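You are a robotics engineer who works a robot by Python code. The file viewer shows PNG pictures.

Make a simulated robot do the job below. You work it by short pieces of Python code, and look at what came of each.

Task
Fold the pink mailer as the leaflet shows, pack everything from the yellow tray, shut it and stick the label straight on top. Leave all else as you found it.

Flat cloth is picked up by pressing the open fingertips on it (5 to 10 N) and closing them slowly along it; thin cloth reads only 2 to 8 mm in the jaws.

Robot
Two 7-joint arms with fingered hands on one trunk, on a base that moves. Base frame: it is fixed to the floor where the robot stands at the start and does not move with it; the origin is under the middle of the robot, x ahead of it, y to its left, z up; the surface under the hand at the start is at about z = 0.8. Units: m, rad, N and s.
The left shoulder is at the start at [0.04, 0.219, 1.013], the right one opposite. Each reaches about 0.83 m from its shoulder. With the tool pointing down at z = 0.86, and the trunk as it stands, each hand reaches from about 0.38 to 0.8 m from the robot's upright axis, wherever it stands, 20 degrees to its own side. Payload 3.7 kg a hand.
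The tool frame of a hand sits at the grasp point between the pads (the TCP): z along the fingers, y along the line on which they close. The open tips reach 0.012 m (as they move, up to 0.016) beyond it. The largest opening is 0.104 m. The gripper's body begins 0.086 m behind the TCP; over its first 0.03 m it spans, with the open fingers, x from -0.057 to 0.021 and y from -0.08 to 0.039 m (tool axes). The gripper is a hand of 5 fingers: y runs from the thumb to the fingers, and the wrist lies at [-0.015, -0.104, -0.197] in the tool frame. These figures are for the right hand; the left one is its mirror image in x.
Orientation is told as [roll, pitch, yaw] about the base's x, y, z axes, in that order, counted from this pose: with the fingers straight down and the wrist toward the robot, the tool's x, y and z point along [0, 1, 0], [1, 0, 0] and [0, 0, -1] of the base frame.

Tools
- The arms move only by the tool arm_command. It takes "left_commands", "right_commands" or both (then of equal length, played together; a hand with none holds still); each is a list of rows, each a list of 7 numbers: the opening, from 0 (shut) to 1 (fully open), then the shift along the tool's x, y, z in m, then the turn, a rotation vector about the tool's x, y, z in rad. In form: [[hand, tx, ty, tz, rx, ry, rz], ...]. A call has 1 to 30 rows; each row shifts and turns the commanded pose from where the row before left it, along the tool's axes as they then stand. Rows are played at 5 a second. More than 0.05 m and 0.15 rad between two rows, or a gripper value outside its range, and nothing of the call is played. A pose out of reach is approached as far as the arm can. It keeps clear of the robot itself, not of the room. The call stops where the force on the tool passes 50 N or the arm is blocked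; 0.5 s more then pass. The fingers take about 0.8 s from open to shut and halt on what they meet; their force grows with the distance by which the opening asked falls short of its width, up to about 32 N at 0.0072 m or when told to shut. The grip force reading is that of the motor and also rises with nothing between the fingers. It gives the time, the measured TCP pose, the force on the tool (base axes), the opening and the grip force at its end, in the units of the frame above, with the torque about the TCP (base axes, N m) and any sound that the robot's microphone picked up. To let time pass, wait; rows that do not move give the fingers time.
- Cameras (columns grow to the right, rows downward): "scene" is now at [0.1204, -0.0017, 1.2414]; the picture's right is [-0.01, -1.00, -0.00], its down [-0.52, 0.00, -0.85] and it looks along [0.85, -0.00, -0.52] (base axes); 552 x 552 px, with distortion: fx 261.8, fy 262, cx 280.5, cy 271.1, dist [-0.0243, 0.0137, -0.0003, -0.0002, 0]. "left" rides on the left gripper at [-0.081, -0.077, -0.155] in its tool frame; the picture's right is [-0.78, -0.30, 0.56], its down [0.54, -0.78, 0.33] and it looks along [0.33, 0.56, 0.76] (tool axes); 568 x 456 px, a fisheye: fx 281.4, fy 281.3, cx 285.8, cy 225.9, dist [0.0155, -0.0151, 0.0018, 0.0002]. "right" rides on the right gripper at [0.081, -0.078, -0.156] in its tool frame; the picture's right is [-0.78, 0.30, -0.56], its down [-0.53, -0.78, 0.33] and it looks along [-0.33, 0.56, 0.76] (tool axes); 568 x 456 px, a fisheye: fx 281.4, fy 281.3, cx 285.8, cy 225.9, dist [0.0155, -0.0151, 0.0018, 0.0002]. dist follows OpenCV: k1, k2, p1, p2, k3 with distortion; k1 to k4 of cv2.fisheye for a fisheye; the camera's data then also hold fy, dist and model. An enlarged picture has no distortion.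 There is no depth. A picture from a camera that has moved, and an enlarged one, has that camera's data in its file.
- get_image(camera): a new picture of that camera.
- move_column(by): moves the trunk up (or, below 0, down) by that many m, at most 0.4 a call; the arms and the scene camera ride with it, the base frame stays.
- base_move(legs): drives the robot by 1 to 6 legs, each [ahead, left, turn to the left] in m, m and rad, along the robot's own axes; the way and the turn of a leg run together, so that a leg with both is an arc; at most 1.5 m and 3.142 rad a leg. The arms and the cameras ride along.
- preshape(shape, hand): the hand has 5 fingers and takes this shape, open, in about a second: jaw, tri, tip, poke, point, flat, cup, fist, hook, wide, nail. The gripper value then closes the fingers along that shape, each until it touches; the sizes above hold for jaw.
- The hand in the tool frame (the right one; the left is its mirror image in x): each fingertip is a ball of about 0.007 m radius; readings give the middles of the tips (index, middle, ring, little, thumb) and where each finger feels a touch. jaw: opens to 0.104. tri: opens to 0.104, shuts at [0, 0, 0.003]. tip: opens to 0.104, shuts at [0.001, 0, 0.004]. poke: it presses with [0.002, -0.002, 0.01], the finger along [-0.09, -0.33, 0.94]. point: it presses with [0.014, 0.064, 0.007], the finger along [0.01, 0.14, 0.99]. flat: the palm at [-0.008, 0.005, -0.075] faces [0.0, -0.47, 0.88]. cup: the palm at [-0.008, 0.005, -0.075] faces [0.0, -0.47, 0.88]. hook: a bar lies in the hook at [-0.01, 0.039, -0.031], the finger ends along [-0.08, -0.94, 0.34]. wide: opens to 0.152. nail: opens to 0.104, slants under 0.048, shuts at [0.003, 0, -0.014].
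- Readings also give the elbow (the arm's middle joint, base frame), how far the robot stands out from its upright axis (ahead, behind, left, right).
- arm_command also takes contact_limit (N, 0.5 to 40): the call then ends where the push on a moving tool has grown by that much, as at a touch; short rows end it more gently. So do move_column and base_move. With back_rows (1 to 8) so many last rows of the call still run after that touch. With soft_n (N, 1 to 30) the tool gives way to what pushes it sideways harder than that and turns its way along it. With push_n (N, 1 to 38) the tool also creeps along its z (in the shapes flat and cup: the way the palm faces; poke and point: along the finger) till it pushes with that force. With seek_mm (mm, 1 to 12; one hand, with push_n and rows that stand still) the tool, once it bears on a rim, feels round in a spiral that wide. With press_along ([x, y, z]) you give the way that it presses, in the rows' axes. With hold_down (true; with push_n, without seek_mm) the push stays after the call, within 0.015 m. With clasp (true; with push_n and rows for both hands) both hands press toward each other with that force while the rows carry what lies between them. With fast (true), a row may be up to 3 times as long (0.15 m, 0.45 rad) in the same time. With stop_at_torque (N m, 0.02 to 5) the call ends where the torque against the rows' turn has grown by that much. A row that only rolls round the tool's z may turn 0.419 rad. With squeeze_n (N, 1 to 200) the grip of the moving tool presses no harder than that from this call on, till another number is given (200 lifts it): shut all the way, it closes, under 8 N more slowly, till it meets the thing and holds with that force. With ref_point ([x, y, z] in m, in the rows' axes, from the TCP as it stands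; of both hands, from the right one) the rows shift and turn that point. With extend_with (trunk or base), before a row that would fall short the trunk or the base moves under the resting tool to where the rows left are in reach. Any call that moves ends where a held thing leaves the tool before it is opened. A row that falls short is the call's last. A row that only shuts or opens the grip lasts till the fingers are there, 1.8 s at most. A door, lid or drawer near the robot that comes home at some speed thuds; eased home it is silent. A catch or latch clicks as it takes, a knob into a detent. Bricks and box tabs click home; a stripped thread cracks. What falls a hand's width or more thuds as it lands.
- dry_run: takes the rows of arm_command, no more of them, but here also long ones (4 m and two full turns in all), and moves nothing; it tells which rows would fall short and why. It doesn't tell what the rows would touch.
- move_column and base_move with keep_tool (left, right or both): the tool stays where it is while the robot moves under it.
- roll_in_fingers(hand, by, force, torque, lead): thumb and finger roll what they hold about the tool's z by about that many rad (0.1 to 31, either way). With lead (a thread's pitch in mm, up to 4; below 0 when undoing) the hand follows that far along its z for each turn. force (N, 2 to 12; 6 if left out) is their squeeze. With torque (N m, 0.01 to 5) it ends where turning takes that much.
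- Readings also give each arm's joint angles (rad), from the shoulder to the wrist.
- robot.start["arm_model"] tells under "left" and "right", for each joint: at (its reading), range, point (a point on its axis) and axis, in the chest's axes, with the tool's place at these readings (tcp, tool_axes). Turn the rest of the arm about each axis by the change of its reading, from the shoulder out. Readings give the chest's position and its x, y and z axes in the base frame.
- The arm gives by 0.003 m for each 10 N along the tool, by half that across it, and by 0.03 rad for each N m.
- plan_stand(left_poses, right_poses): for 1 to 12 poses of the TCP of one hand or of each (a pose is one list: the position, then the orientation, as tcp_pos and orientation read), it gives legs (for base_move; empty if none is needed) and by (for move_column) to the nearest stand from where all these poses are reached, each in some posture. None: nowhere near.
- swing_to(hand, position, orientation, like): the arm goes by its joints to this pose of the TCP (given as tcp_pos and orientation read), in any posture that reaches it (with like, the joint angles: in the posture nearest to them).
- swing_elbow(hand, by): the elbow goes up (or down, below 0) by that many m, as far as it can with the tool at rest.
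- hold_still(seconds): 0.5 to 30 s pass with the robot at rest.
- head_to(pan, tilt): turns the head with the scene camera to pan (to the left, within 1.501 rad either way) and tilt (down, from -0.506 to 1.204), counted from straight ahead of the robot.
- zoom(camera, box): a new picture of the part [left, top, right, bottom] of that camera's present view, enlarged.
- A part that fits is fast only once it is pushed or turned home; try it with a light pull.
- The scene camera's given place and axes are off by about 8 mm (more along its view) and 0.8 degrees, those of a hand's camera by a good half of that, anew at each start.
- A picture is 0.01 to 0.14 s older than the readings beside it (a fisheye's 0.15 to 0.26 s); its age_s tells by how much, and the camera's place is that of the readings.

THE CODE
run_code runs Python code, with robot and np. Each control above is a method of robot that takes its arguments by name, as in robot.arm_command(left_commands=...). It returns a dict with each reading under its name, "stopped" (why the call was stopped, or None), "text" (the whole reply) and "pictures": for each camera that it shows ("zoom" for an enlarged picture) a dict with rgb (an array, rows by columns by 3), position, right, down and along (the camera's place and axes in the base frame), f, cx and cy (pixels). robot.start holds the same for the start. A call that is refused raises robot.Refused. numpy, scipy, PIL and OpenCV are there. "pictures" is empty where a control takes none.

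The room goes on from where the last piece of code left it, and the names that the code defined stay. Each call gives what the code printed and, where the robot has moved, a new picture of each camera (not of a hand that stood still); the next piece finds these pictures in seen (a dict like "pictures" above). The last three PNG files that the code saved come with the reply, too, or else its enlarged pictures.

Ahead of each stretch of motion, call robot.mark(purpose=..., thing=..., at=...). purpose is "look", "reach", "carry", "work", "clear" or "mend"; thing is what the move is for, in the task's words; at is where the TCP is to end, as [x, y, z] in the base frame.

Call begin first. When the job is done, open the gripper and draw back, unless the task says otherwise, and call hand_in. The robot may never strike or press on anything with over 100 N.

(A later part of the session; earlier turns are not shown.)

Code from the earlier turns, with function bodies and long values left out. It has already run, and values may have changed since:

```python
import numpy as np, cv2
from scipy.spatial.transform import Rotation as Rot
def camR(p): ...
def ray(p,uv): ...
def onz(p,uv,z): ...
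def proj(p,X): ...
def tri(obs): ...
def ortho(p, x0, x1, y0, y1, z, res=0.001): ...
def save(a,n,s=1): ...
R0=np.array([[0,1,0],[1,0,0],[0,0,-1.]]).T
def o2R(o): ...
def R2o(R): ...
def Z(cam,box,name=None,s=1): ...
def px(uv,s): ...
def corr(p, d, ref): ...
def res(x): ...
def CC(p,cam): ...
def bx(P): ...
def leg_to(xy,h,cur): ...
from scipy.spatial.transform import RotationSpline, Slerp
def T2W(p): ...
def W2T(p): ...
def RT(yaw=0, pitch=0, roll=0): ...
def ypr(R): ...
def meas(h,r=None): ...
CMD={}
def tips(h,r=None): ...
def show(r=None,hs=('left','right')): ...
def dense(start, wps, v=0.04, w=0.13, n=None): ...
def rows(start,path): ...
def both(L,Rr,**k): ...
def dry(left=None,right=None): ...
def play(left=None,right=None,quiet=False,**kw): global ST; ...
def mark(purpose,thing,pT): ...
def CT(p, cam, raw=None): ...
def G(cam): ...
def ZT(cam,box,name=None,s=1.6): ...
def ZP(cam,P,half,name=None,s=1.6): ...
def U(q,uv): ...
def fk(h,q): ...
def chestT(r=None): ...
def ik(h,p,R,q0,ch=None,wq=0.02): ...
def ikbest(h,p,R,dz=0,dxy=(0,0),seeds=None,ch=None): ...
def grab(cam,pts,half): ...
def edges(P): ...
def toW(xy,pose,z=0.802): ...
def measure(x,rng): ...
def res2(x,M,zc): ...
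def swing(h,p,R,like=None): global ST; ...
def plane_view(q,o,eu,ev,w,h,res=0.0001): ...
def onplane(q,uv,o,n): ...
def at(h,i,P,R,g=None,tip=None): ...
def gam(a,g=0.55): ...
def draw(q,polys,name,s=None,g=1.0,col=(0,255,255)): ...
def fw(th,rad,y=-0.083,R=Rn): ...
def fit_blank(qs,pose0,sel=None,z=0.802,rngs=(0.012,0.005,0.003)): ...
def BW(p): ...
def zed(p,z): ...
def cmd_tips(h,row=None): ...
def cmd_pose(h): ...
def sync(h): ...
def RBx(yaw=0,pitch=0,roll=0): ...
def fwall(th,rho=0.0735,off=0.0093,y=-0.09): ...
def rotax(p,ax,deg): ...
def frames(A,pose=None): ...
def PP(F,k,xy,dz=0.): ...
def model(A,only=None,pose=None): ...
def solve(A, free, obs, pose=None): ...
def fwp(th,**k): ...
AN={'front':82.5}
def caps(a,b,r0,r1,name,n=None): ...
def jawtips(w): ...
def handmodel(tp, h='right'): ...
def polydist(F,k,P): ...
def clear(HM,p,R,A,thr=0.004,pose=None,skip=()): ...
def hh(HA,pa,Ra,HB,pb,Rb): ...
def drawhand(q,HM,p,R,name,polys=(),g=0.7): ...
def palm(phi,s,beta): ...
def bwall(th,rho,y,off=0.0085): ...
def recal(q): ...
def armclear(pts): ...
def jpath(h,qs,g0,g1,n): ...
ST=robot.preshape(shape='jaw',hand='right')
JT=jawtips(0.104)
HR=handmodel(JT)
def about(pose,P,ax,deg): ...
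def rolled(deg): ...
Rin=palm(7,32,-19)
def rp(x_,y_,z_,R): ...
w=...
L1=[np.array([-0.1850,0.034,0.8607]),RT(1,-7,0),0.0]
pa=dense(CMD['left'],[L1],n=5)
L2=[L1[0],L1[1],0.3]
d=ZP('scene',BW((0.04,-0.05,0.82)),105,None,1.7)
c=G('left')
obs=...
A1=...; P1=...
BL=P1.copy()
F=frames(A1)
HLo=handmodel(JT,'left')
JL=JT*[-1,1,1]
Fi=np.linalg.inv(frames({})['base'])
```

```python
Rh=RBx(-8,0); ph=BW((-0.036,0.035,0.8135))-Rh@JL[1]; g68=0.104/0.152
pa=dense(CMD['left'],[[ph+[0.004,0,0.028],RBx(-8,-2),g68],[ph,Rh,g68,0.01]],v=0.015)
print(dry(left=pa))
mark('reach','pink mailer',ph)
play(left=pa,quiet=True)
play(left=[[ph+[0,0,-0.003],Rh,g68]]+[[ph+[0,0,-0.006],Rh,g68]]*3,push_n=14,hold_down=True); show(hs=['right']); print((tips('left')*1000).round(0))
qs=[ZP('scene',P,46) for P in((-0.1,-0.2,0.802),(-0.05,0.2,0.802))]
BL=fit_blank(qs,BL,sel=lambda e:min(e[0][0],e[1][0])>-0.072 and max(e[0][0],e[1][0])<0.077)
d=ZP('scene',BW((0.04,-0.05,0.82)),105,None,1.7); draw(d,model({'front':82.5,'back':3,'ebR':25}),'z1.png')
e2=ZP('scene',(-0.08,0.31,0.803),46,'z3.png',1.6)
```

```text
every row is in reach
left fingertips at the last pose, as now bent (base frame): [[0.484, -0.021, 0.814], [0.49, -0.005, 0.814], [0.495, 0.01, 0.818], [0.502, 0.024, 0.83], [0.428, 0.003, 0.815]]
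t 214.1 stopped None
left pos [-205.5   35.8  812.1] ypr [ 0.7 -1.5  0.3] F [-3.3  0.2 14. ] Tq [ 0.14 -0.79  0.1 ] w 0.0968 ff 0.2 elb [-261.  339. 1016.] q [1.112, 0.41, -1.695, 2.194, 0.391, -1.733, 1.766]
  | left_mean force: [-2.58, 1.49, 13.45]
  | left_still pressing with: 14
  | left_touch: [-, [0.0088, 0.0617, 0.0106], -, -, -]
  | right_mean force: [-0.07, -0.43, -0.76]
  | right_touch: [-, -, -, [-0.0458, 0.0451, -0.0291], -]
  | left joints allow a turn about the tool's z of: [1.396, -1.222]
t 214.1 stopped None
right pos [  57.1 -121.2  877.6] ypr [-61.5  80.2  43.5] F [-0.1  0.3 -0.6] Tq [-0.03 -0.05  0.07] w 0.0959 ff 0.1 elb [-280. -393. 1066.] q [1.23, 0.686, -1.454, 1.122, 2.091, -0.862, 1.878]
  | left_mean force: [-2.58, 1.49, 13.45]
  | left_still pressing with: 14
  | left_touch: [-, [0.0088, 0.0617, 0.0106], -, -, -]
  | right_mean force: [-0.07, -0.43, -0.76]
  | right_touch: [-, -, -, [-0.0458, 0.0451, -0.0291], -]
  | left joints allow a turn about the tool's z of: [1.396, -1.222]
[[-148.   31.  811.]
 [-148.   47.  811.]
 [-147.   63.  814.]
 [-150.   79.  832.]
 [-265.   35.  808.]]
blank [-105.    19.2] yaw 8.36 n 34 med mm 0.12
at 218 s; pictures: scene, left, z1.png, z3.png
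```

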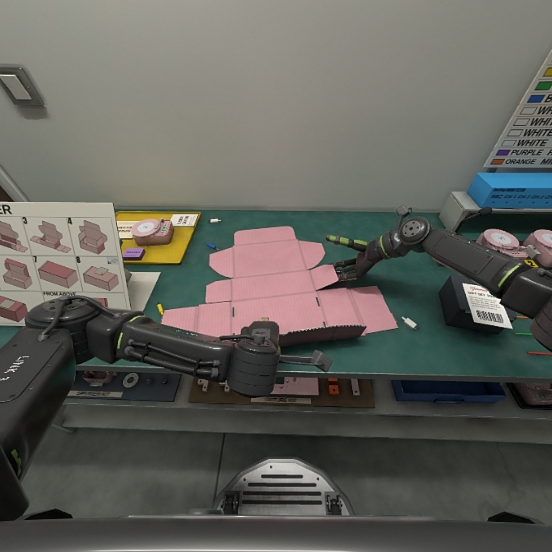

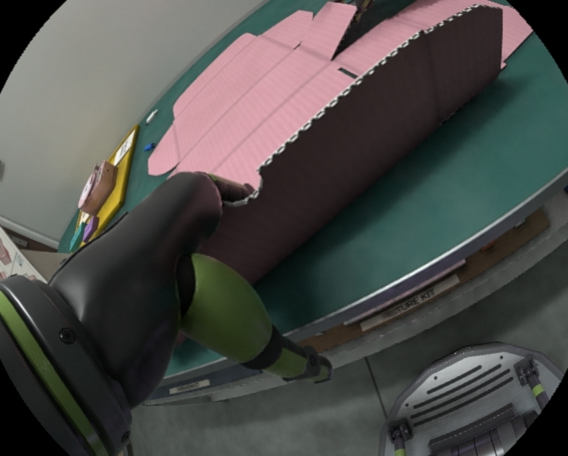

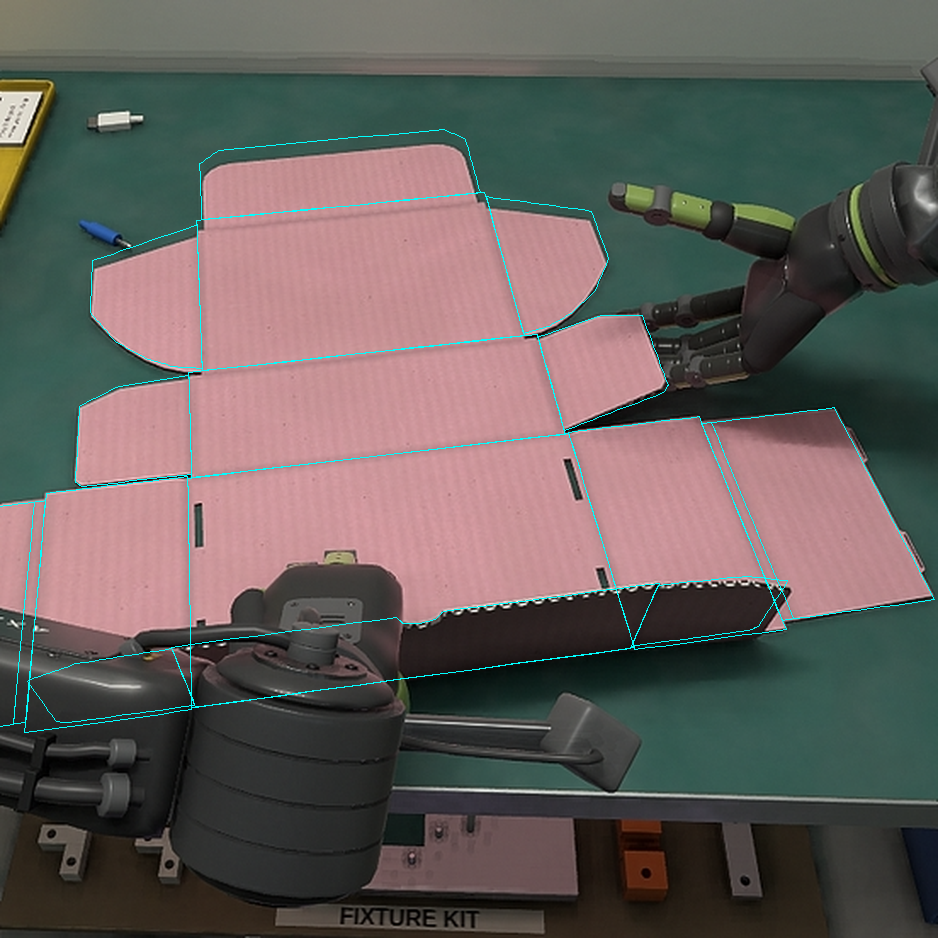

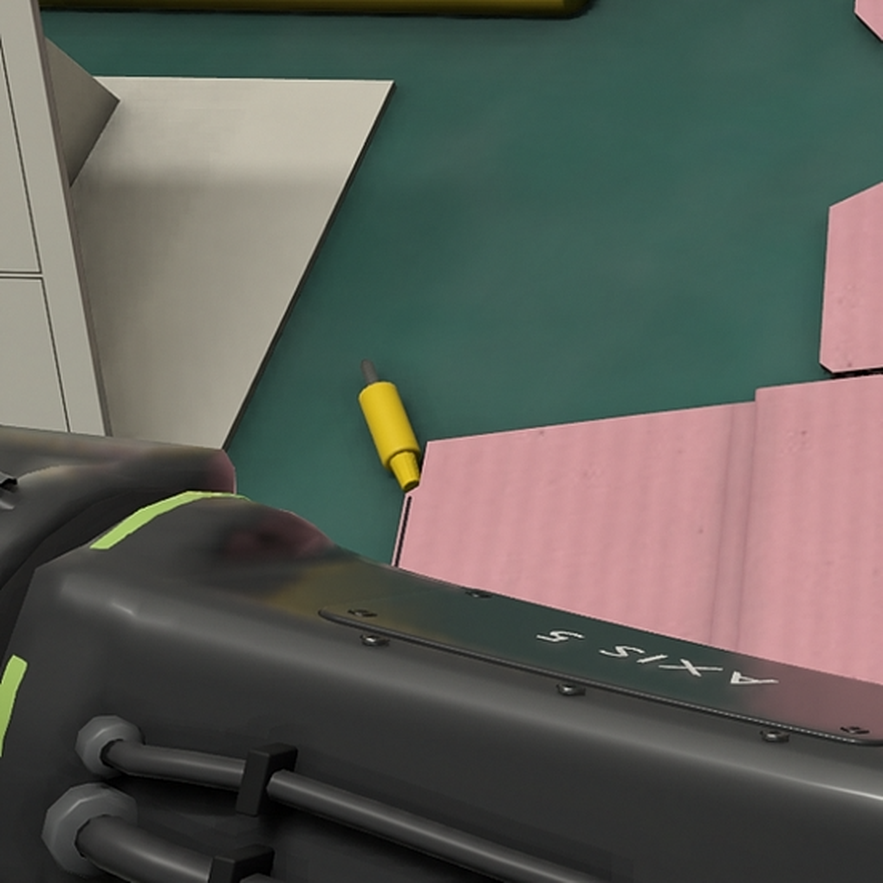

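```python
def bk(th,phi,s,be,rho,y): R=palm(phi,s,be); return [bwall(th,rho,y)-R@JT[2],R,1.0]
W1=[rp(0.122,-0.137,0.8115,palm(7,30,-19))+[0.008],rp(0.124,-0.112,0.812,palm(7,28,-15))+[0.008]]
KEY=[(36,24,15,-7,0.060,-0.106),(52,44,4,4,0.066,-0.104),(70,64,-5,13,0.068,-0.102),(90,83,-10,19,0.07,-0.10),(110,97,-15,22,0.071,-0.10),(125,106,-20,23,0.071,-0.10),(141,114,-26,24,0.071,-0.10)]
W2=[bk(*k) for k in KEY]
q=np.array(ST['right_joint angles'])
for w,A_ in zip(W1+W2,[{'back':6,'ebR':35},{'back':22,'ebR':35}]+[{'back':k[0]} for k in KEY]):
    q,e,pts=ik('right',w[0],w[1],q); print(A_,q.round(2),round(e,4),pts[5].round(2),clear(HR,w[0],w[1],dict(A_,front=82.5)),armclear(pts),hh(HLo,*meas('left'),HR,w[0],w[1]))
pa=dense(CMD['right'],W1+W2[:3],v=0.015,w=0.12); print(len(pa),dry(right=pa))
```

```text
{'back': 6, 'ebR': 35} [ 1.2   0.62 -1.42  1.04  2.14 -0.91  1.78] 0.0 [-0.01 -0.28  0.99] ['ebR:ring3 -1(123,-136,-8)'] [] index2-little3 203
{'back': 22, 'ebR': 35} [ 1.2   0.55 -1.39  0.97  2.17 -0.96  1.7 ] 0.0 [ 0.   -0.26  0.99] ['back:ring3 -0(123,-118,-8)', 'ebR:little3 -3(107,-125,-5)'] [] index3-little3 188
{'back': 36} [ 1.04  0.52 -1.15  0.85  2.34 -1.08  1.11] 0.0 [ 0.   -0.29  0.95] ['back:ring3 -0(134,-106,-8)', 'lid:middle3 4(151,-104,-11)', 'ebR:ring1 -9(129,-166,-1)'] [] index2-little3 191
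{'back': 52} [ 1.07  0.39 -1.05  0.53  2.4  -1.4   0.56] 0.0001 [ 0.02 -0.31  0.93] ['back:ring3 0(140,-104,-9)', 'lid:middle3 0(157,-99,-9)', 'ebR:little1 -4(128,-185,-6)', 'wR:middle3 3(157,-99,-9)'] [] index2-ring3 187
{'back': 70} [ 1.11  0.36 -1.05  0.46  2.36 -1.56  0.19] 0.0 [ 0.03 -0.31  0.95] ['back:middle3 -1(158,-95,-7)', 'lid:middle3 -1(158,-95,-7)'] [] index2-ring3 175
{'back': 90} [ 1.03  0.52 -1.01  0.85  2.3  -1.42  0.03] 0.0 [ 0.01 -0.31  0.97] ['back:middle3 -1(159,-92,-7)', 'lid:middle3 -1(159,-92,-7)'] [] index1-middle3 153
{'back': 110} [ 0.96  0.63 -0.99  1.08  2.25 -1.35 -0.11] 0.0 [-0.02 -0.31  0.98] ['back:ring3 0(145,-100,-9)', 'lid:middle3 0(160,-91,-9)'] [] index1-index3 131
{'back': 125} [ 0.93  0.67 -0.98  1.16  2.22 -1.34 -0.23] 0.0 [-0.04 -0.31  0.97] ['back:ring3 0(145,-100,-9)', 'lid:middle3 1(160,-91,-10)'] [] index1-index3 115
{'back': 141} [ 0.91  0.69 -0.99  1.21  2.18 -1.34 -0.33] 0.0 [-0.04 -0.3   0.97] ['back:ring3 0(145,-100,-9)', 'lid:middle3 3(160,-92,-12)', 'efR:thumb3 0(-148,-170,9)', 'wR:thumb2 1(231,-190,5)'] [] index1-index3 100
17 every row is in reach
right fingertips at the last pose, as now bent (base frame): [[0.647, -0.166, 0.892], [0.639, -0.166, 0.876], [0.632, -0.173, 0.861], [0.63, -0.194, 0.849], [0.546, -0.204, 0.944]]
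at 220 s; pictures: scene
```

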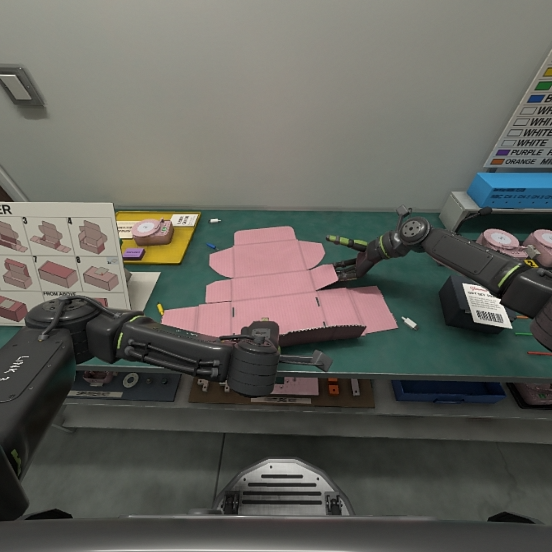

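```python
pa=dense(CMD['right'],W1+W2[:3],v=0.015,w=0.12)
print(len(pa))
mark('work','back wall of the pink mailer',W2[2][0])
r=play(right=pa)
show()
```

```text
17
t 224.3 stopped None
right pos [-16.8 -91.1 915.5] ypr [39.3 28.6 91.3] F [ 0.6 -0.8  1.4] Tq [ 0.04 -0.05 -0.01] w 0.0962 ff 0.2 elb [-255. -306. 1026.] q [1.094, 0.37, -1.004, 0.497, 2.325, -1.545, 0.204]
  | left_still pressing with: 14
  | left_touch: [-, [0.0093, 0.0638, 0.0115], -, -, -]
  | right_touch: [-, [-0.014, 0.0658, 0.0054], -, -, -]
  | right joints allow a turn about the tool's z of: [0.524, -0.349]
t 224.3 stopped None
left pos [-199.6   38.1  811.3] ypr [ 1.5 -2.3  0.2] F [ 4.8  4.7 15. ] Tq [ 0.15 -1.01  0.22] w 0.0981 ff 0.0 elb [-262.  336. 1016.] q [1.107, 0.408, -1.702, 2.187, 0.372, -1.738, 1.773]
right pos [-16.8 -91.1 915.5] ypr [39.3 28.6 91.3] F [ 0.6 -0.8  1.4] Tq [ 0.04 -0.05 -0.01] w 0.0962 ff 0.2 elb [-255. -306. 1026.] q [1.094, 0.37, -1.004, 0.497, 2.325, -1.545, 0.204]
  | left_still pressing with: 14
  | left_touch: [-, [0.0093, 0.0638, 0.0115], -, -, -]
  | right_touch: [-, [-0.014, 0.0658, 0.0054], -, -, -]
  | right joints allow a turn about the tool's z of: [0.524, -0.349]
at 224 s; pictures: scene, right, left
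```

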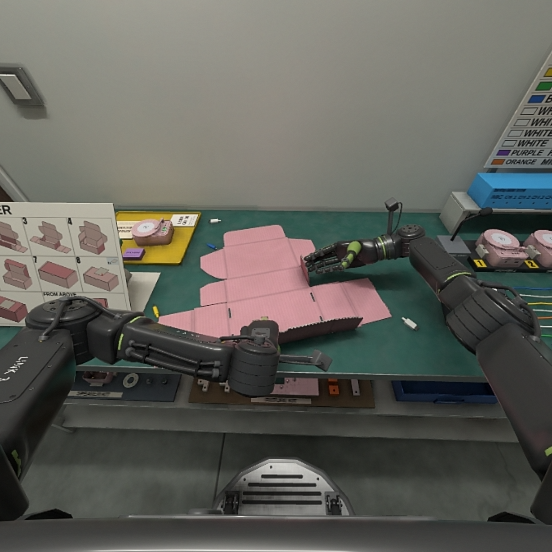

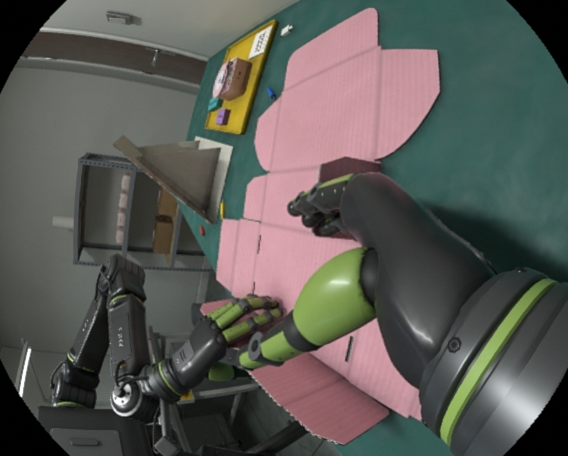

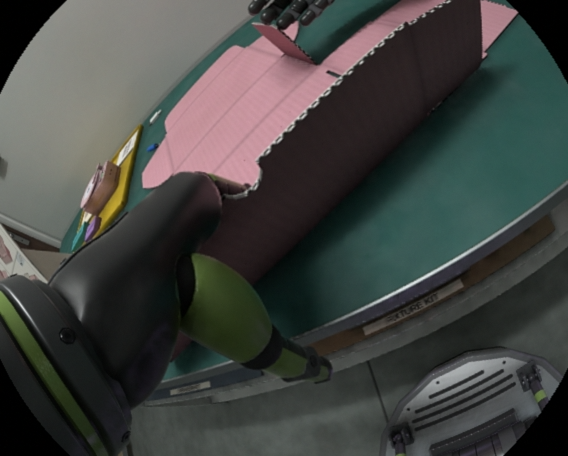

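```python
print(tips('right'))
print(np.round([BW((0.0742,-0.1153,0.802)),BW((0.157,-0.1153,0.802))],4))
z1=ZP('scene',BW((0.115,-0.11,0.85)),50,'a.png',1.6)
z2=ZT('left',[200,0,380,110],'b.png',1.6)
z3=ZT('right',[240,110,440,290],'c.png',1.6)
```

```text
[[ 0.02370512 -0.05516939  0.89250131]
 [ 0.01677279 -0.05779213  0.87839231]
 [ 0.01336795 -0.06577547  0.86368267]
 [ 0.01718817 -0.08697388  0.85033338]
 [-0.05802389 -0.12186327  0.94386662]]
[[-0.0148 -0.0841  0.802 ]
 [ 0.0671 -0.0721  0.802 ]]
at 229 s; pictures: a.png, b.png, c.png
```

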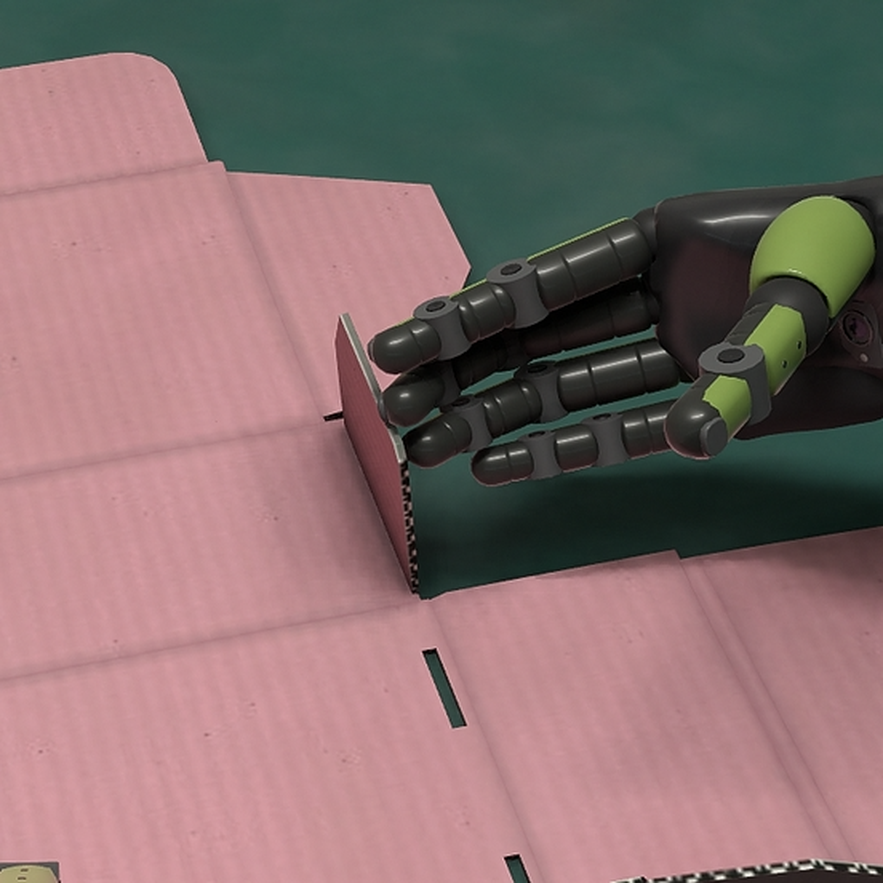

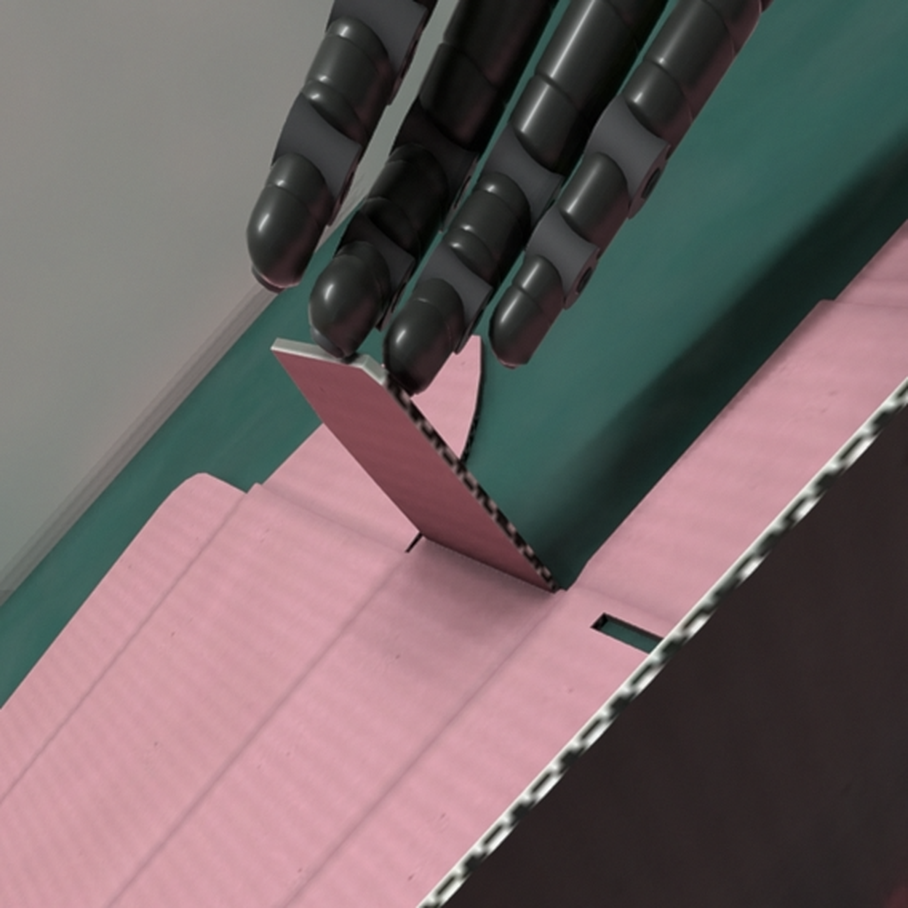

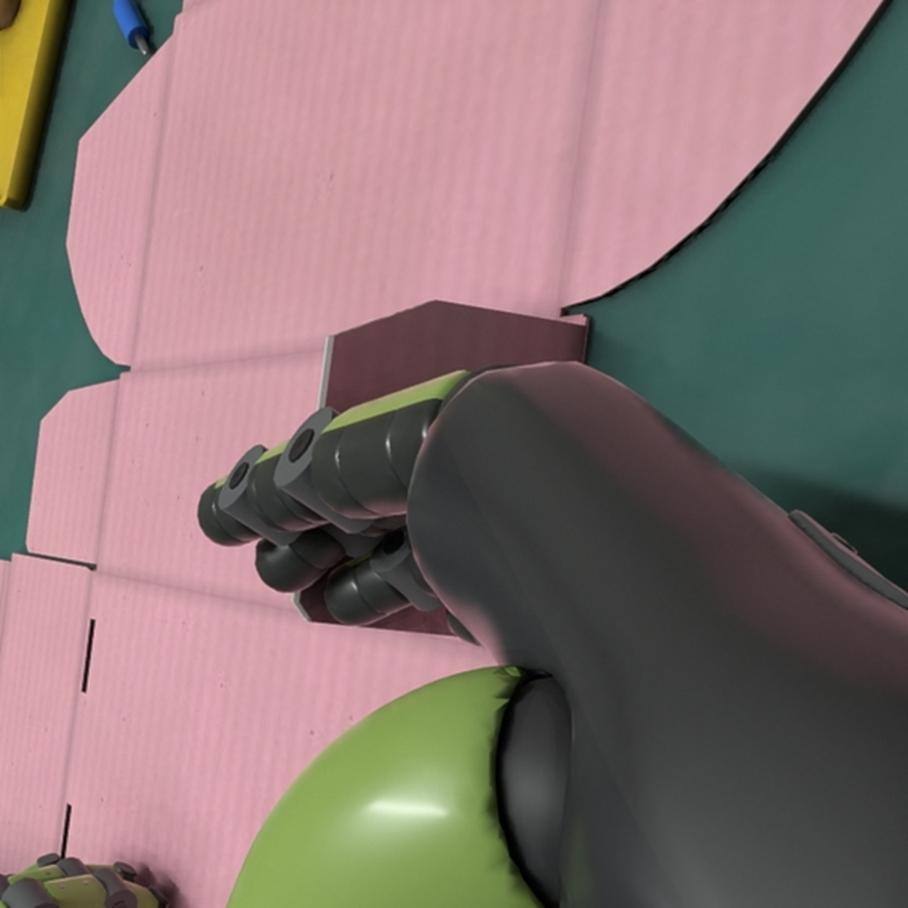

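```python
print(list(JT), ST['left_fingertips'], ST['left_shape'])
obs=[(z1,(345,315),'ebR',(138.8,-184.4)),(z1,(402,460),'ebR',(77,-182)),(z2,(274,345),'ebR',(138.8,-184.4)),(z2,(378,372),'ebR',(79,-183)),
(z1,(415,595),'ebR',(77,-115.3)),(z2,(555,590),'ebR',(77,-115.3)),(z1,(430,651),'base',(53.7,-111.5)),(z1,(459,726),'base',(23.6,-111.5)),(z1,(678,551),'owR',(75.4,-201.5)),(z1,(432,185),'wR',(268.4,-180.5)),(z2,(823,300),'owR',(75.4,-201.5))]
A,p_=solve({'front':82,'ebR':110},['x','y','yaw','ebR','back'],obs)
s=G('scene'); s['s']=1.6
draw(z1,model(A,pose=p_),'a.png'); draw(z2,model(A,pose=p_),'b.png')
z4=ZT('scene',[140,210,420,400],None,1.8); draw(z4,model(A,pose=p_),'c.png')
```

```text
[array([0.006 , 0.059 , 0.0035]), array([-0.011,  0.059,  0.004]), array([-0.0275,  0.06  ,  0.    ]), array([-0.0425,  0.057 , -0.019 ]), array([ 0.    , -0.06  ,  0.0025])] [[-0.006, 0.0579, 0.0028], [0.0115, 0.0604, 0.0029], [0.0269, 0.0593, 0.0003], [0.0423, 0.0562, -0.0177], [0.0001, -0.0596, 0.0022]] wide
{'x': -96.8, 'y': 26.8, 'yaw': 13.3, 'ebR': 98.4, 'back': 0.3} res mm [0.6 1.  0.6 1.7 1.5 1.  0.5 0.9 0.6 0.4 1.3]
at 233 s; pictures: a.png, b.png, c.png
```

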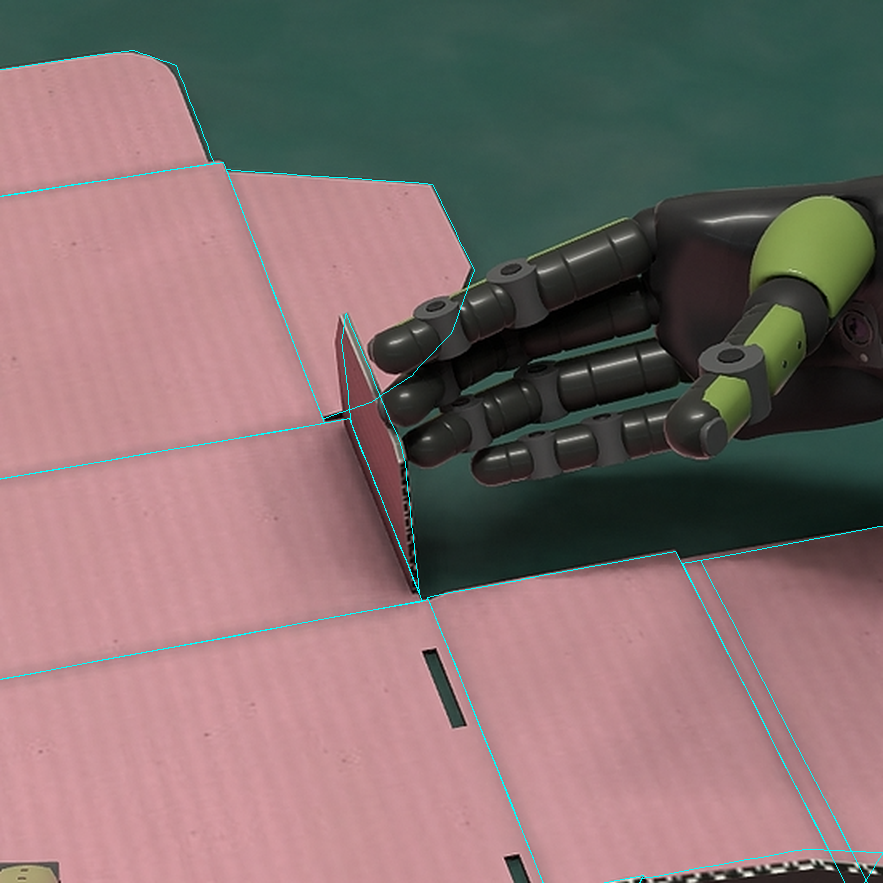

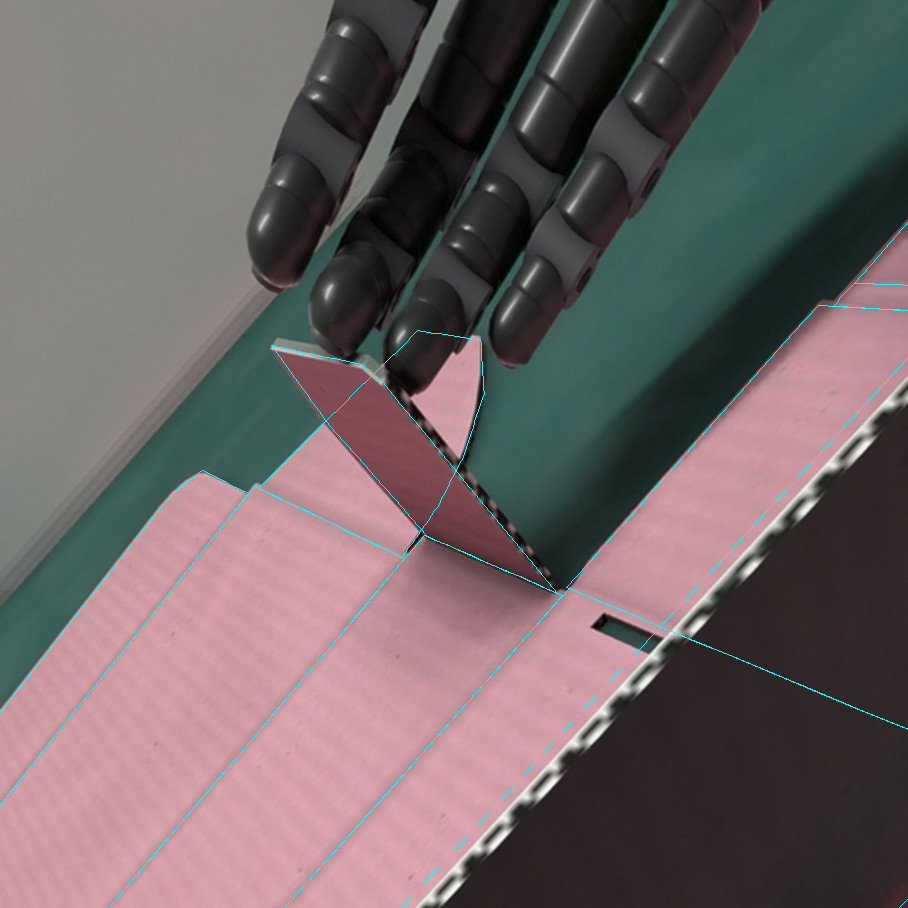

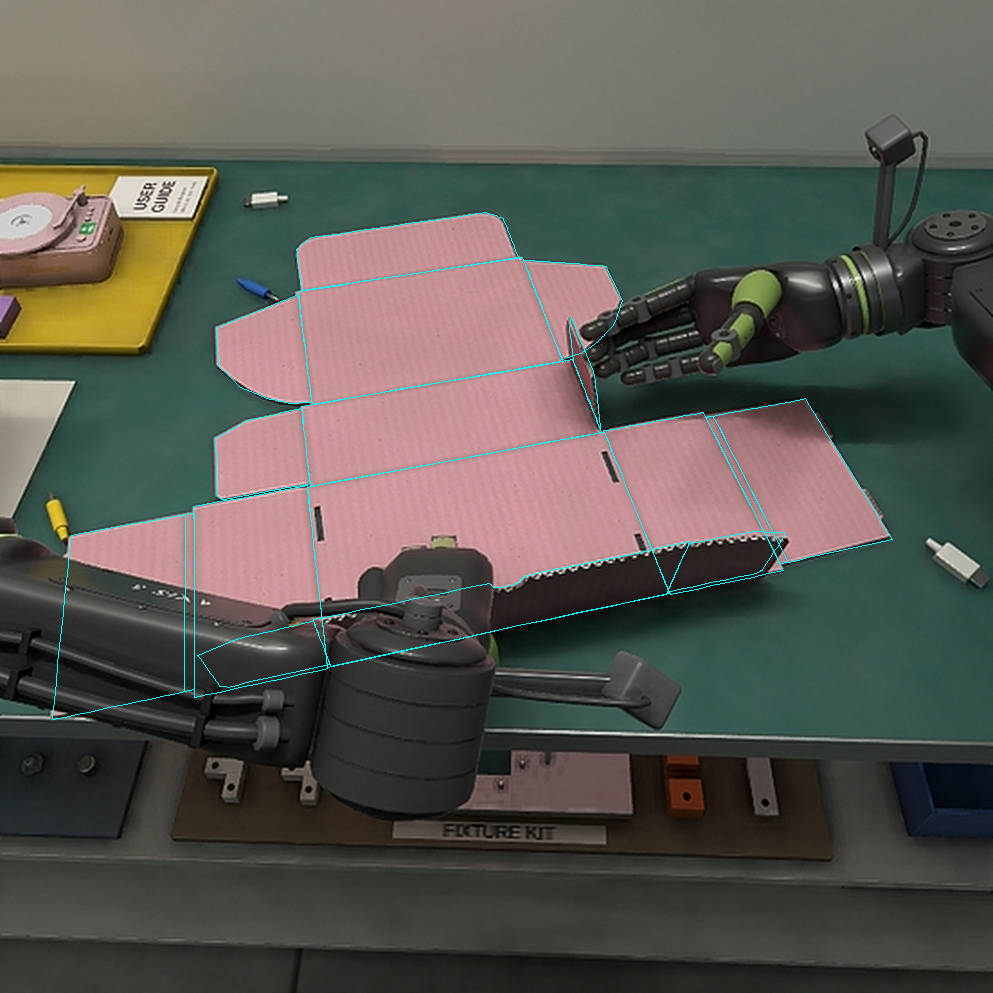

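```python
BL=p_.copy()
def Rs(yaw,lean=0,tilt=0,byaw=None):
    by=BL[2] if byaw is None else byaw
    return (Rot.from_euler('z',by)*Rot.from_euler('y',-np.radians(lean))*Rot.from_euler('x',np.radians(tilt))*Rot.from_euler('z',np.radians(yaw))).as_matrix()@R0
def earpt(k,A,u,v,off=0.,pose=None):
    sx=1 if k[1]=='b' else -1; sy=1 if k[2]=='L' else -1
    return PP(frames(A,pose),k,(sx*(74.2+u),sy*(115.3+v)),-off)
def chk(h,poses,As,q0=None,thr=0.004,ch=None,pose=None,skip=(),shape='jaw'):
    q=np.array(ST[h+'_joint angles'] if q0 is None else q0)
    for w,A in zip(poses,As if isinstance(As,list) else [As]*len(poses)):
        for _ in range(3): q,e,pts=ik(h,w[0],w[1],q,ch=ch)
        HM=handmodel(jawtips(0.104*w[2]),h)
        print(np.round(w[0]*1000),'q',q.round(2),'e%.0f'%(e*1000),'elb',(pts[3]*1000).round(),clear(HM,w[0],w[1],A,thr,pose,skip),armclear(pts))
    return q
Rc=CMD['right'][1]; Rf=Rs(90,5,8)
sl=Slerp([0,1],Rot.from_matrix([Rc,Rf])); print(np.degrees(Rot.from_matrix(Rc.T@Rf).magnitude()))
def ep(ph,t,u,v,i=2,g=1.0):
    R=sl(t).as_matrix(); return [earpt('ebR',{'ebR':ph},u,v,0.0085)-R@JT[i],R,g]
ks=[(108,0.1,30,58),(122,0.3,32,56),(137,0.55,36,55),(120,0.7,40,55),(100,0.85,44,58),(84,0.95,48,60)]
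W=[ep(*k) for k in ks]
chk('right',W,[{'front':82,'ebR':k[0]} for k in ks])
```

```text
125.05413918804878
[ -8. -81. 906.] q [ 1.21  0.19 -1.04  0.13  2.28 -1.66 -0.12] e8 elb [-231. -250. 1050.] ['ebR:middle3 -0(106,-190,-6)'] []
[-16. -76. 885.] q [ 1.23  0.16 -1.08  0.13  2.21 -1.67 -0.52] e13 elb [-227. -239. 1057.] ['ebR:ring3 -0(106,-171,-8)'] []
[-13. -76. 857.] q [ 1.27  0.12 -1.15  0.13  2.12 -1.64 -1.02] e12 elb [-223. -225. 1065.] ['ebR:ring3 -0(110,-170,-8)'] []
[  1. -95. 855.] q [ 1.31  0.12 -1.18  0.13  2.07 -1.63 -1.32] e10 elb [-220. -227. 1077.] ['ebR:middle3 -3(98,-176,-6)'] []
[  19. -117.  853.] q [ 1.34  0.14 -1.2   0.13  2.03 -1.61 -1.63] e6 elb [-219. -231. 1085.] ['ebR:index3 -5(85,-177,-4)'] []
[  35. -135.  850.] q [ 1.35  0.15 -1.21  0.13  2.01 -1.58 -1.84] e4 elb [-218. -236. 1089.] ['ebR:middle3 -2(105,-184,-6)'] []
at 233 s; pictures: none, as the robot has not moved
```

```python
Rf=Rs(90,32,12)
sl=Slerp([0,1],Rot.from_matrix([Rc,Rf])); print(np.degrees(Rot.from_matrix(Rc.T@Rf).magnitude()))
def ep(ph,t,u,v,g=1.0,off=0.0085):
    R=sl(t).as_matrix(); n=-frames({'ebR':ph})['ebR'][:3,2]
    d=[(R@JT[i])@n for i in range(4)]; print(np.round(np.array(d)*1000-min(d)*1000),end=' ')
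    P=earpt('ebR',{'ebR':ph},u,v,off)-R@JT[1]
    P=P+n*(d[1]-min(d[:3]))
    return [P,R,g]
ks=[(108,0.1,28,64),(122,0.3,30,60),(137,0.5,34,55),(120,0.65,38,55),(100,0.8,42,58),(84,0.9,45,60)]
W=[ep(*k) for k in ks]; print()
chk('right',W,[{'front':82,'ebR':k[0]} for k in ks],thr=0.006)
print(CMD['right'][0])
```

```text
147.65591189554354
[ 1.  0.  3. 20.] [ 2.  0.  1. 18.] [ 3.  0.  1. 18.] [ 0.  3.  8. 28.] [ 0.  4.  9. 23.] [0. 1. 2. 9.] 
[-11. -86. 895.] q [ 1.19  0.2  -1.04  0.13  2.28 -1.65 -0.18] e5 elb [-233. -253. 1046.] ['ebR:middle3 0(102,-179,-9)'] []
[-15. -80. 869.] q [ 1.22  0.17 -1.08  0.13  2.21 -1.61 -0.66] e2 elb [-229. -242. 1052.] ['ebR:middle3 0(104,-175,-8)'] []
[ -6. -77. 842.] q [ 1.16  0.26 -1.09  0.43  2.13 -1.44 -1.01] e0 elb [-239. -271. 1038.] ['ebR:middle3 -0(108,-170,-8)'] []
[ 12. -97. 843.] q [ 1.16  0.35 -1.07  0.6   2.07 -1.36 -1.28] e0 elb [-246. -299. 1039.] ['ebR:index3 0(97,-178,-9)'] []
[  33. -118.  845.] q [ 1.14  0.42 -1.04  0.72  2.02 -1.29 -1.6 ] e0 elb [-255. -321. 1037.] ['ebR:index3 -0(100,-173,-8)'] []
[  49. -132.  844.] q [ 1.11  0.46 -1.01  0.76  2.   -1.25 -1.84] e0 elb [-262. -332. 1033.] ['ebR:index3 -0(103,-170,-8)'] []
[-0.01577221 -0.09195033  0.91500472]
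at 233 s; pictures: none, as the robot has not moved
```

```python
Rf=Rs(90,22,12)
sl=Slerp([0,1],Rot.from_matrix([Rc,Rf])); print(np.degrees(Rot.from_matrix(Rc.T@Rf).magnitude()))
def er(ph,t,u,v):
    R=sl(t).as_matrix(); return [earpt('ebR',{'ebR':ph},u,v,0.0085)-R@JT[2],R,1.0]
ks=[(118,0.06,20,63),(131,0.25,34,58),(137,0.5,36,55),(120,0.65,42,55),(100,0.8,46,58),(80,0.92,48,60)]
W=[er(*ks[0]),er(*ks[1])]+[ep(*k) for k in ks[2:]]; print()
chk('right',W,[{'front':82,'ebR':k[0]} for k in ks],thr=0.006)
pa=dense(CMD['right'],W[:3],v=0.015,w=0.12); print(len(pa)); print(dry(right=pa))
print(dry(right=dense(CMD['right'],W,v=0.015,w=0.12)))
```

```text
138.94700880329137
[ 4.  0.  0. 15.] [ 0.  2.  6. 24.] [ 0.  3.  8. 22.] [0. 1. 1. 6.] 
[-19. -69. 910.] q [ 1.12  0.31 -1.01  0.44  2.3  -1.55  0.06] e0 elb [-247. -286. 1027.] ['ebR:ring3 0(94,-178,-9)'] []
[-19. -64. 883.] q [ 1.22  0.15 -1.06  0.13  2.22 -1.63 -0.49] e3 elb [-228. -236. 1051.] ['ebR:ring3 -0(108,-173,-8)'] []
[ -4. -77. 845.] q [ 1.24  0.13 -1.11  0.13  2.15 -1.56 -1.07] e7 elb [-226. -231. 1057.] ['ebR:middle3 -0(110,-170,-8)'] []
[ 15. -95. 846.] q [ 1.27  0.15 -1.13  0.13  2.11 -1.54 -1.4 ] e4 elb [-223. -234. 1068.] ['ebR:index3 -0(102,-179,-8)'] []
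[  36. -117.  848.] q [ 1.27  0.22 -1.13  0.26  2.08 -1.49 -1.68] e0 elb [-226. -259. 1069.] ['ebR:index3 -0(104,-175,-8)'] []
[  53. -135.  845.] q [ 1.24  0.32 -1.11  0.44  2.06 -1.4  -1.89] e0 elb [-236. -290. 1060.] ['ebR:middle3 -1(119,-187,-7)'] []
11
right hand would fall short: row 6, 9 (row 6: joint 4 at its end (1 is at the shoulder); short by 0.005 m and 0.052 rad; the last pose is in reach with the trunk moved by -0.05 m; with extend_with the robot looks for a place from which the rows are in reach)
right fingertips at the last pose, as now bent (base frame): [[0.65, -0.133, 0.857], [0.66, -0.14, 0.845], [0.67, -0.149, 0.837], [0.686, -0.169, 0.841], [0.57, -0.216, 0.833]]
right hand would fall short: row 6, 8, 10 (row 6: joint 4 at its end (1 is at the shoulder); short by 0.009 m and 0.122 rad; another posture of the arm reaches the last pose; with extend_with the robot looks for a place from which the rows are in reach)
right fingertips at the last pose, as now bent (base frame): [[0.65, -0.192, 0.856], [0.666, -0.195, 0.858], [0.681, -0.198, 0.865], [0.691, -0.207, 0.886], [0.64, -0.306, 0.829]]
at 235 s; pictures: scene
```

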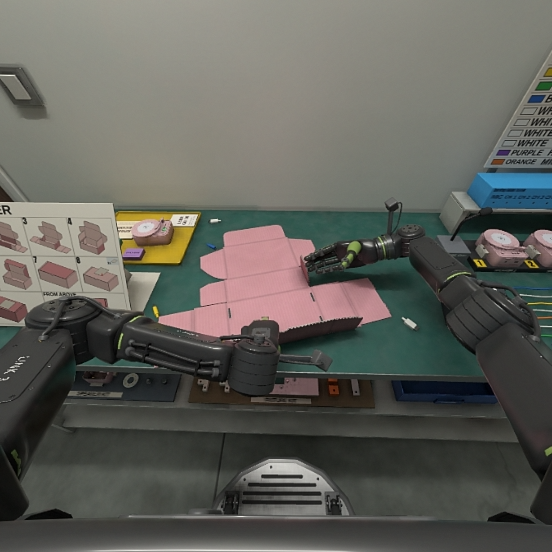

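```python
Rf=Rs(90,30,12)
sl0=Slerp([0,1],Rot.from_matrix([Rc,Rf]))
def sl(t): return Rot.from_euler('z',-np.radians(11)*np.sin(np.pi*t**0.7))*sl0(t)
W=[er(*ks[0]),er(*ks[1])]+[ep(*k) for k in ks[2:]]; print()
chk('right',W,[{'front':82,'ebR':k[0]} for k in ks],thr=0.006)
pa=dense(CMD['right'],W[:3],v=0.015,w=0.12); print(len(pa))
print(dry(right=dense(CMD['right'],W,v=0.015,w=0.12)))
```

```text
[ 1.  0.  3. 21.] [ 0.  4. 12. 32.] [ 0.  5. 11. 27.] [0. 1. 1. 7.] 
[-21. -66. 909.] q [ 1.03  0.43 -0.99  0.72  2.3  -1.37  0.18] e0 elb [-270. -323. 1009.] ['ebR:ring3 0(94,-178,-9)'] []
[-25. -54. 882.] q [ 1.    0.45 -0.98  0.87  2.17 -1.23 -0.15] e0 elb [-277. -330. 1003.] ['ebR:ring3 -0(108,-173,-8)'] []
[-13. -70. 843.] q [ 1.02  0.44 -0.99  0.86  2.03 -1.2  -0.71] e0 elb [-272. -326. 1007.] ['ebR:middle3 -0(110,-170,-8)'] []
[  8. -94. 845.] q [ 1.06  0.44 -0.98  0.84  1.97 -1.22 -1.06] e0 elb [-267. -328. 1018.] ['ebR:index3 -0(102,-179,-8)'] []
[  32. -118.  846.] q [ 1.08  0.45 -0.96  0.82  1.93 -1.25 -1.46] e0 elb [-264. -330. 1026.] ['ebR:index3 -0(104,-174,-8)'] []
[  52. -135.  844.] q [ 1.09  0.45 -0.93  0.77  1.91 -1.26 -1.82] e0 elb [-264. -330. 1027.] ['ebR:middle3 -1(118,-187,-7)'] []
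11
every row is in reach
right fingertips at the last pose, as now bent (base frame): [[0.65, -0.192, 0.854], [0.667, -0.195, 0.858], [0.68, -0.199, 0.867], [0.687, -0.208, 0.889], [0.64, -0.306, 0.827]]
at 237 s; pictures: scene
```

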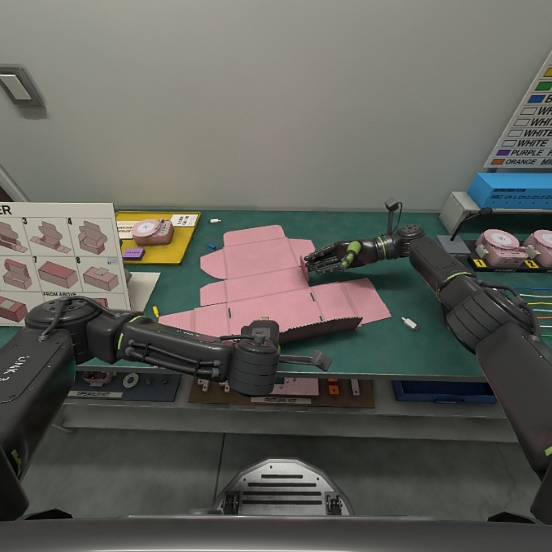

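```python
mark('work','right back ear of the pink mailer',W[2][0])
r=play(right=pa,contact_limit=8)
z1=ZP('scene',BW((0.115,-0.09,0.84)),45,'a.png',1.6)
z2=ZT('left',[200,0,380,110],'b.png',1.6)
```

```text
t 242.6 stopped None
right pos [-12.3 -69.1 842.5] ypr [ 52.1 -11.3  37.1] F [-0.3 -0.8 -0.4] Tq [ 0.03 -0.01  0.01] w 0.0964 ff 0.1 elb [-274. -334. 1009.] q [1.026, 0.45, -1.025, 0.888, 2.054, -1.175, -0.695]
  | left_still pressing with: 14
  | left_touch: [-, [0.0088, 0.0613, 0.0109], -, -, -]
  | right_touch: [-, [-0.0155, 0.0611, 0.0117], -, -, -]
  | right joints allow a turn about the tool's z of: [2.443, -0.349]
at 245 s; pictures: scene, right, a.png, b.png
```

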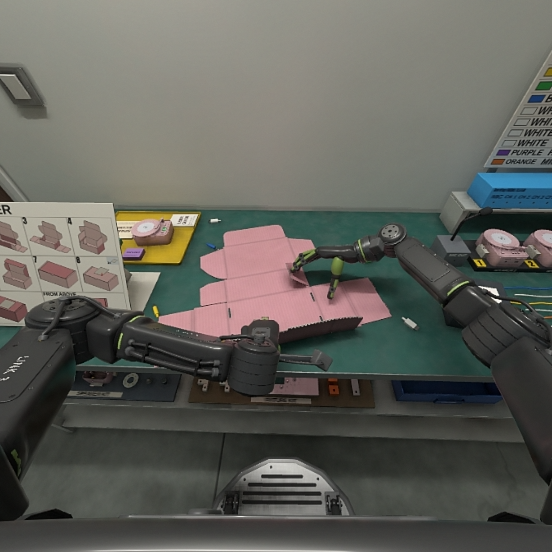

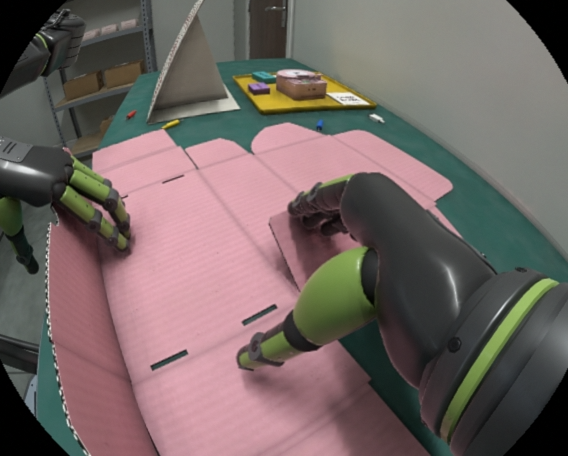

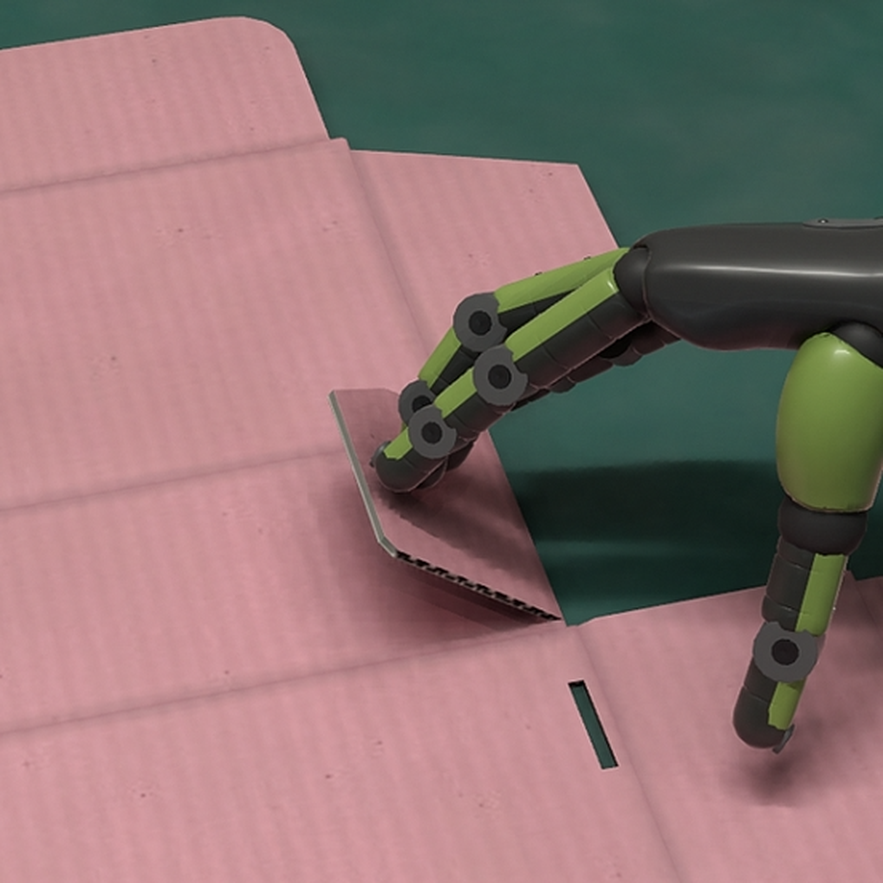

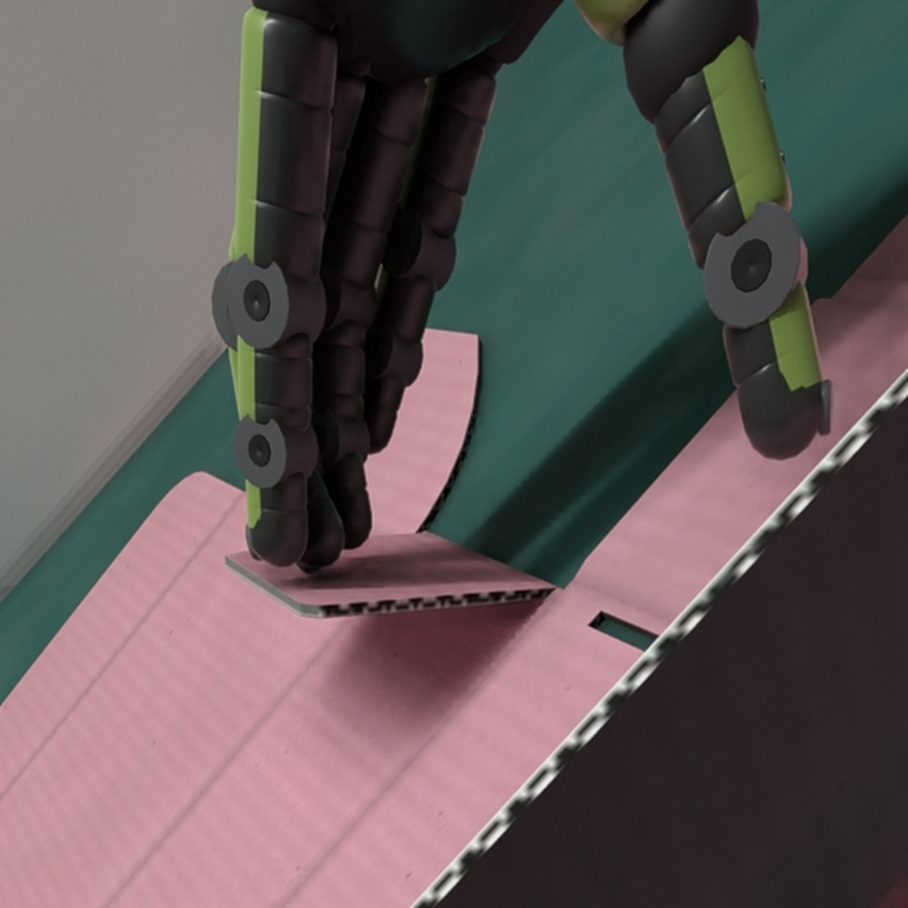

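```python
obs=[(z1,(331,392),'ebR',(138.8,-184.4)),(z2,(226,560),'ebR',(138.8,-184.4)),(z2,(302,610),'ebR',(81,-184.4)),(z1,(380,542),'ebR',(81,-184.4)),(z1,(576,682),'base',(53.7,-111.5)),(z1,(610,768),'base',(23.6,-111.5)),(z1,(579,166),'wR',(268.4,-180.5))]
A,p_=solve({'front':82,'ebR':135},['x','y','yaw','ebR'],obs)
w2=ep(150,0.55,36,55); print(w2[0]-CMD['right'][0])
r=play(right=dense(CMD['right'],[w2],v=0.004),contact_limit=4)
```

```text
{'x': -96.8, 'y': 26.9, 'yaw': 13.3, 'ebR': 139.7} res mm [1.2 1.9 1.4 2.2 0.6 0.2 0.2]
[ 3.  0.  1. 18.] [ 0.00108056  0.0061573  -0.01206441]
t 247.9 stopped None
right pos [-12.2 -62.  829.4] ypr [ 57.2 -13.9  30.5] F [-0.3 -0.2  0.6] Tq [ 0.03 -0.01 -0.01] w 0.0965 ff 0.1 elb [-271. -322. 1003.] q [1.014, 0.431, -1.021, 0.892, 2.016, -1.155, -0.812]
  | left_still pressing with: 14
  | left_touch: [-, [0.0092, 0.0614, 0.0107], -, -, -]
  | right_touch: [-, [-0.0146, 0.0623, 0.0125], -, -, -]
  | right joints allow a turn about the tool's z of: [2.618, -0.349]
at 248 s; pictures: scene, right
```

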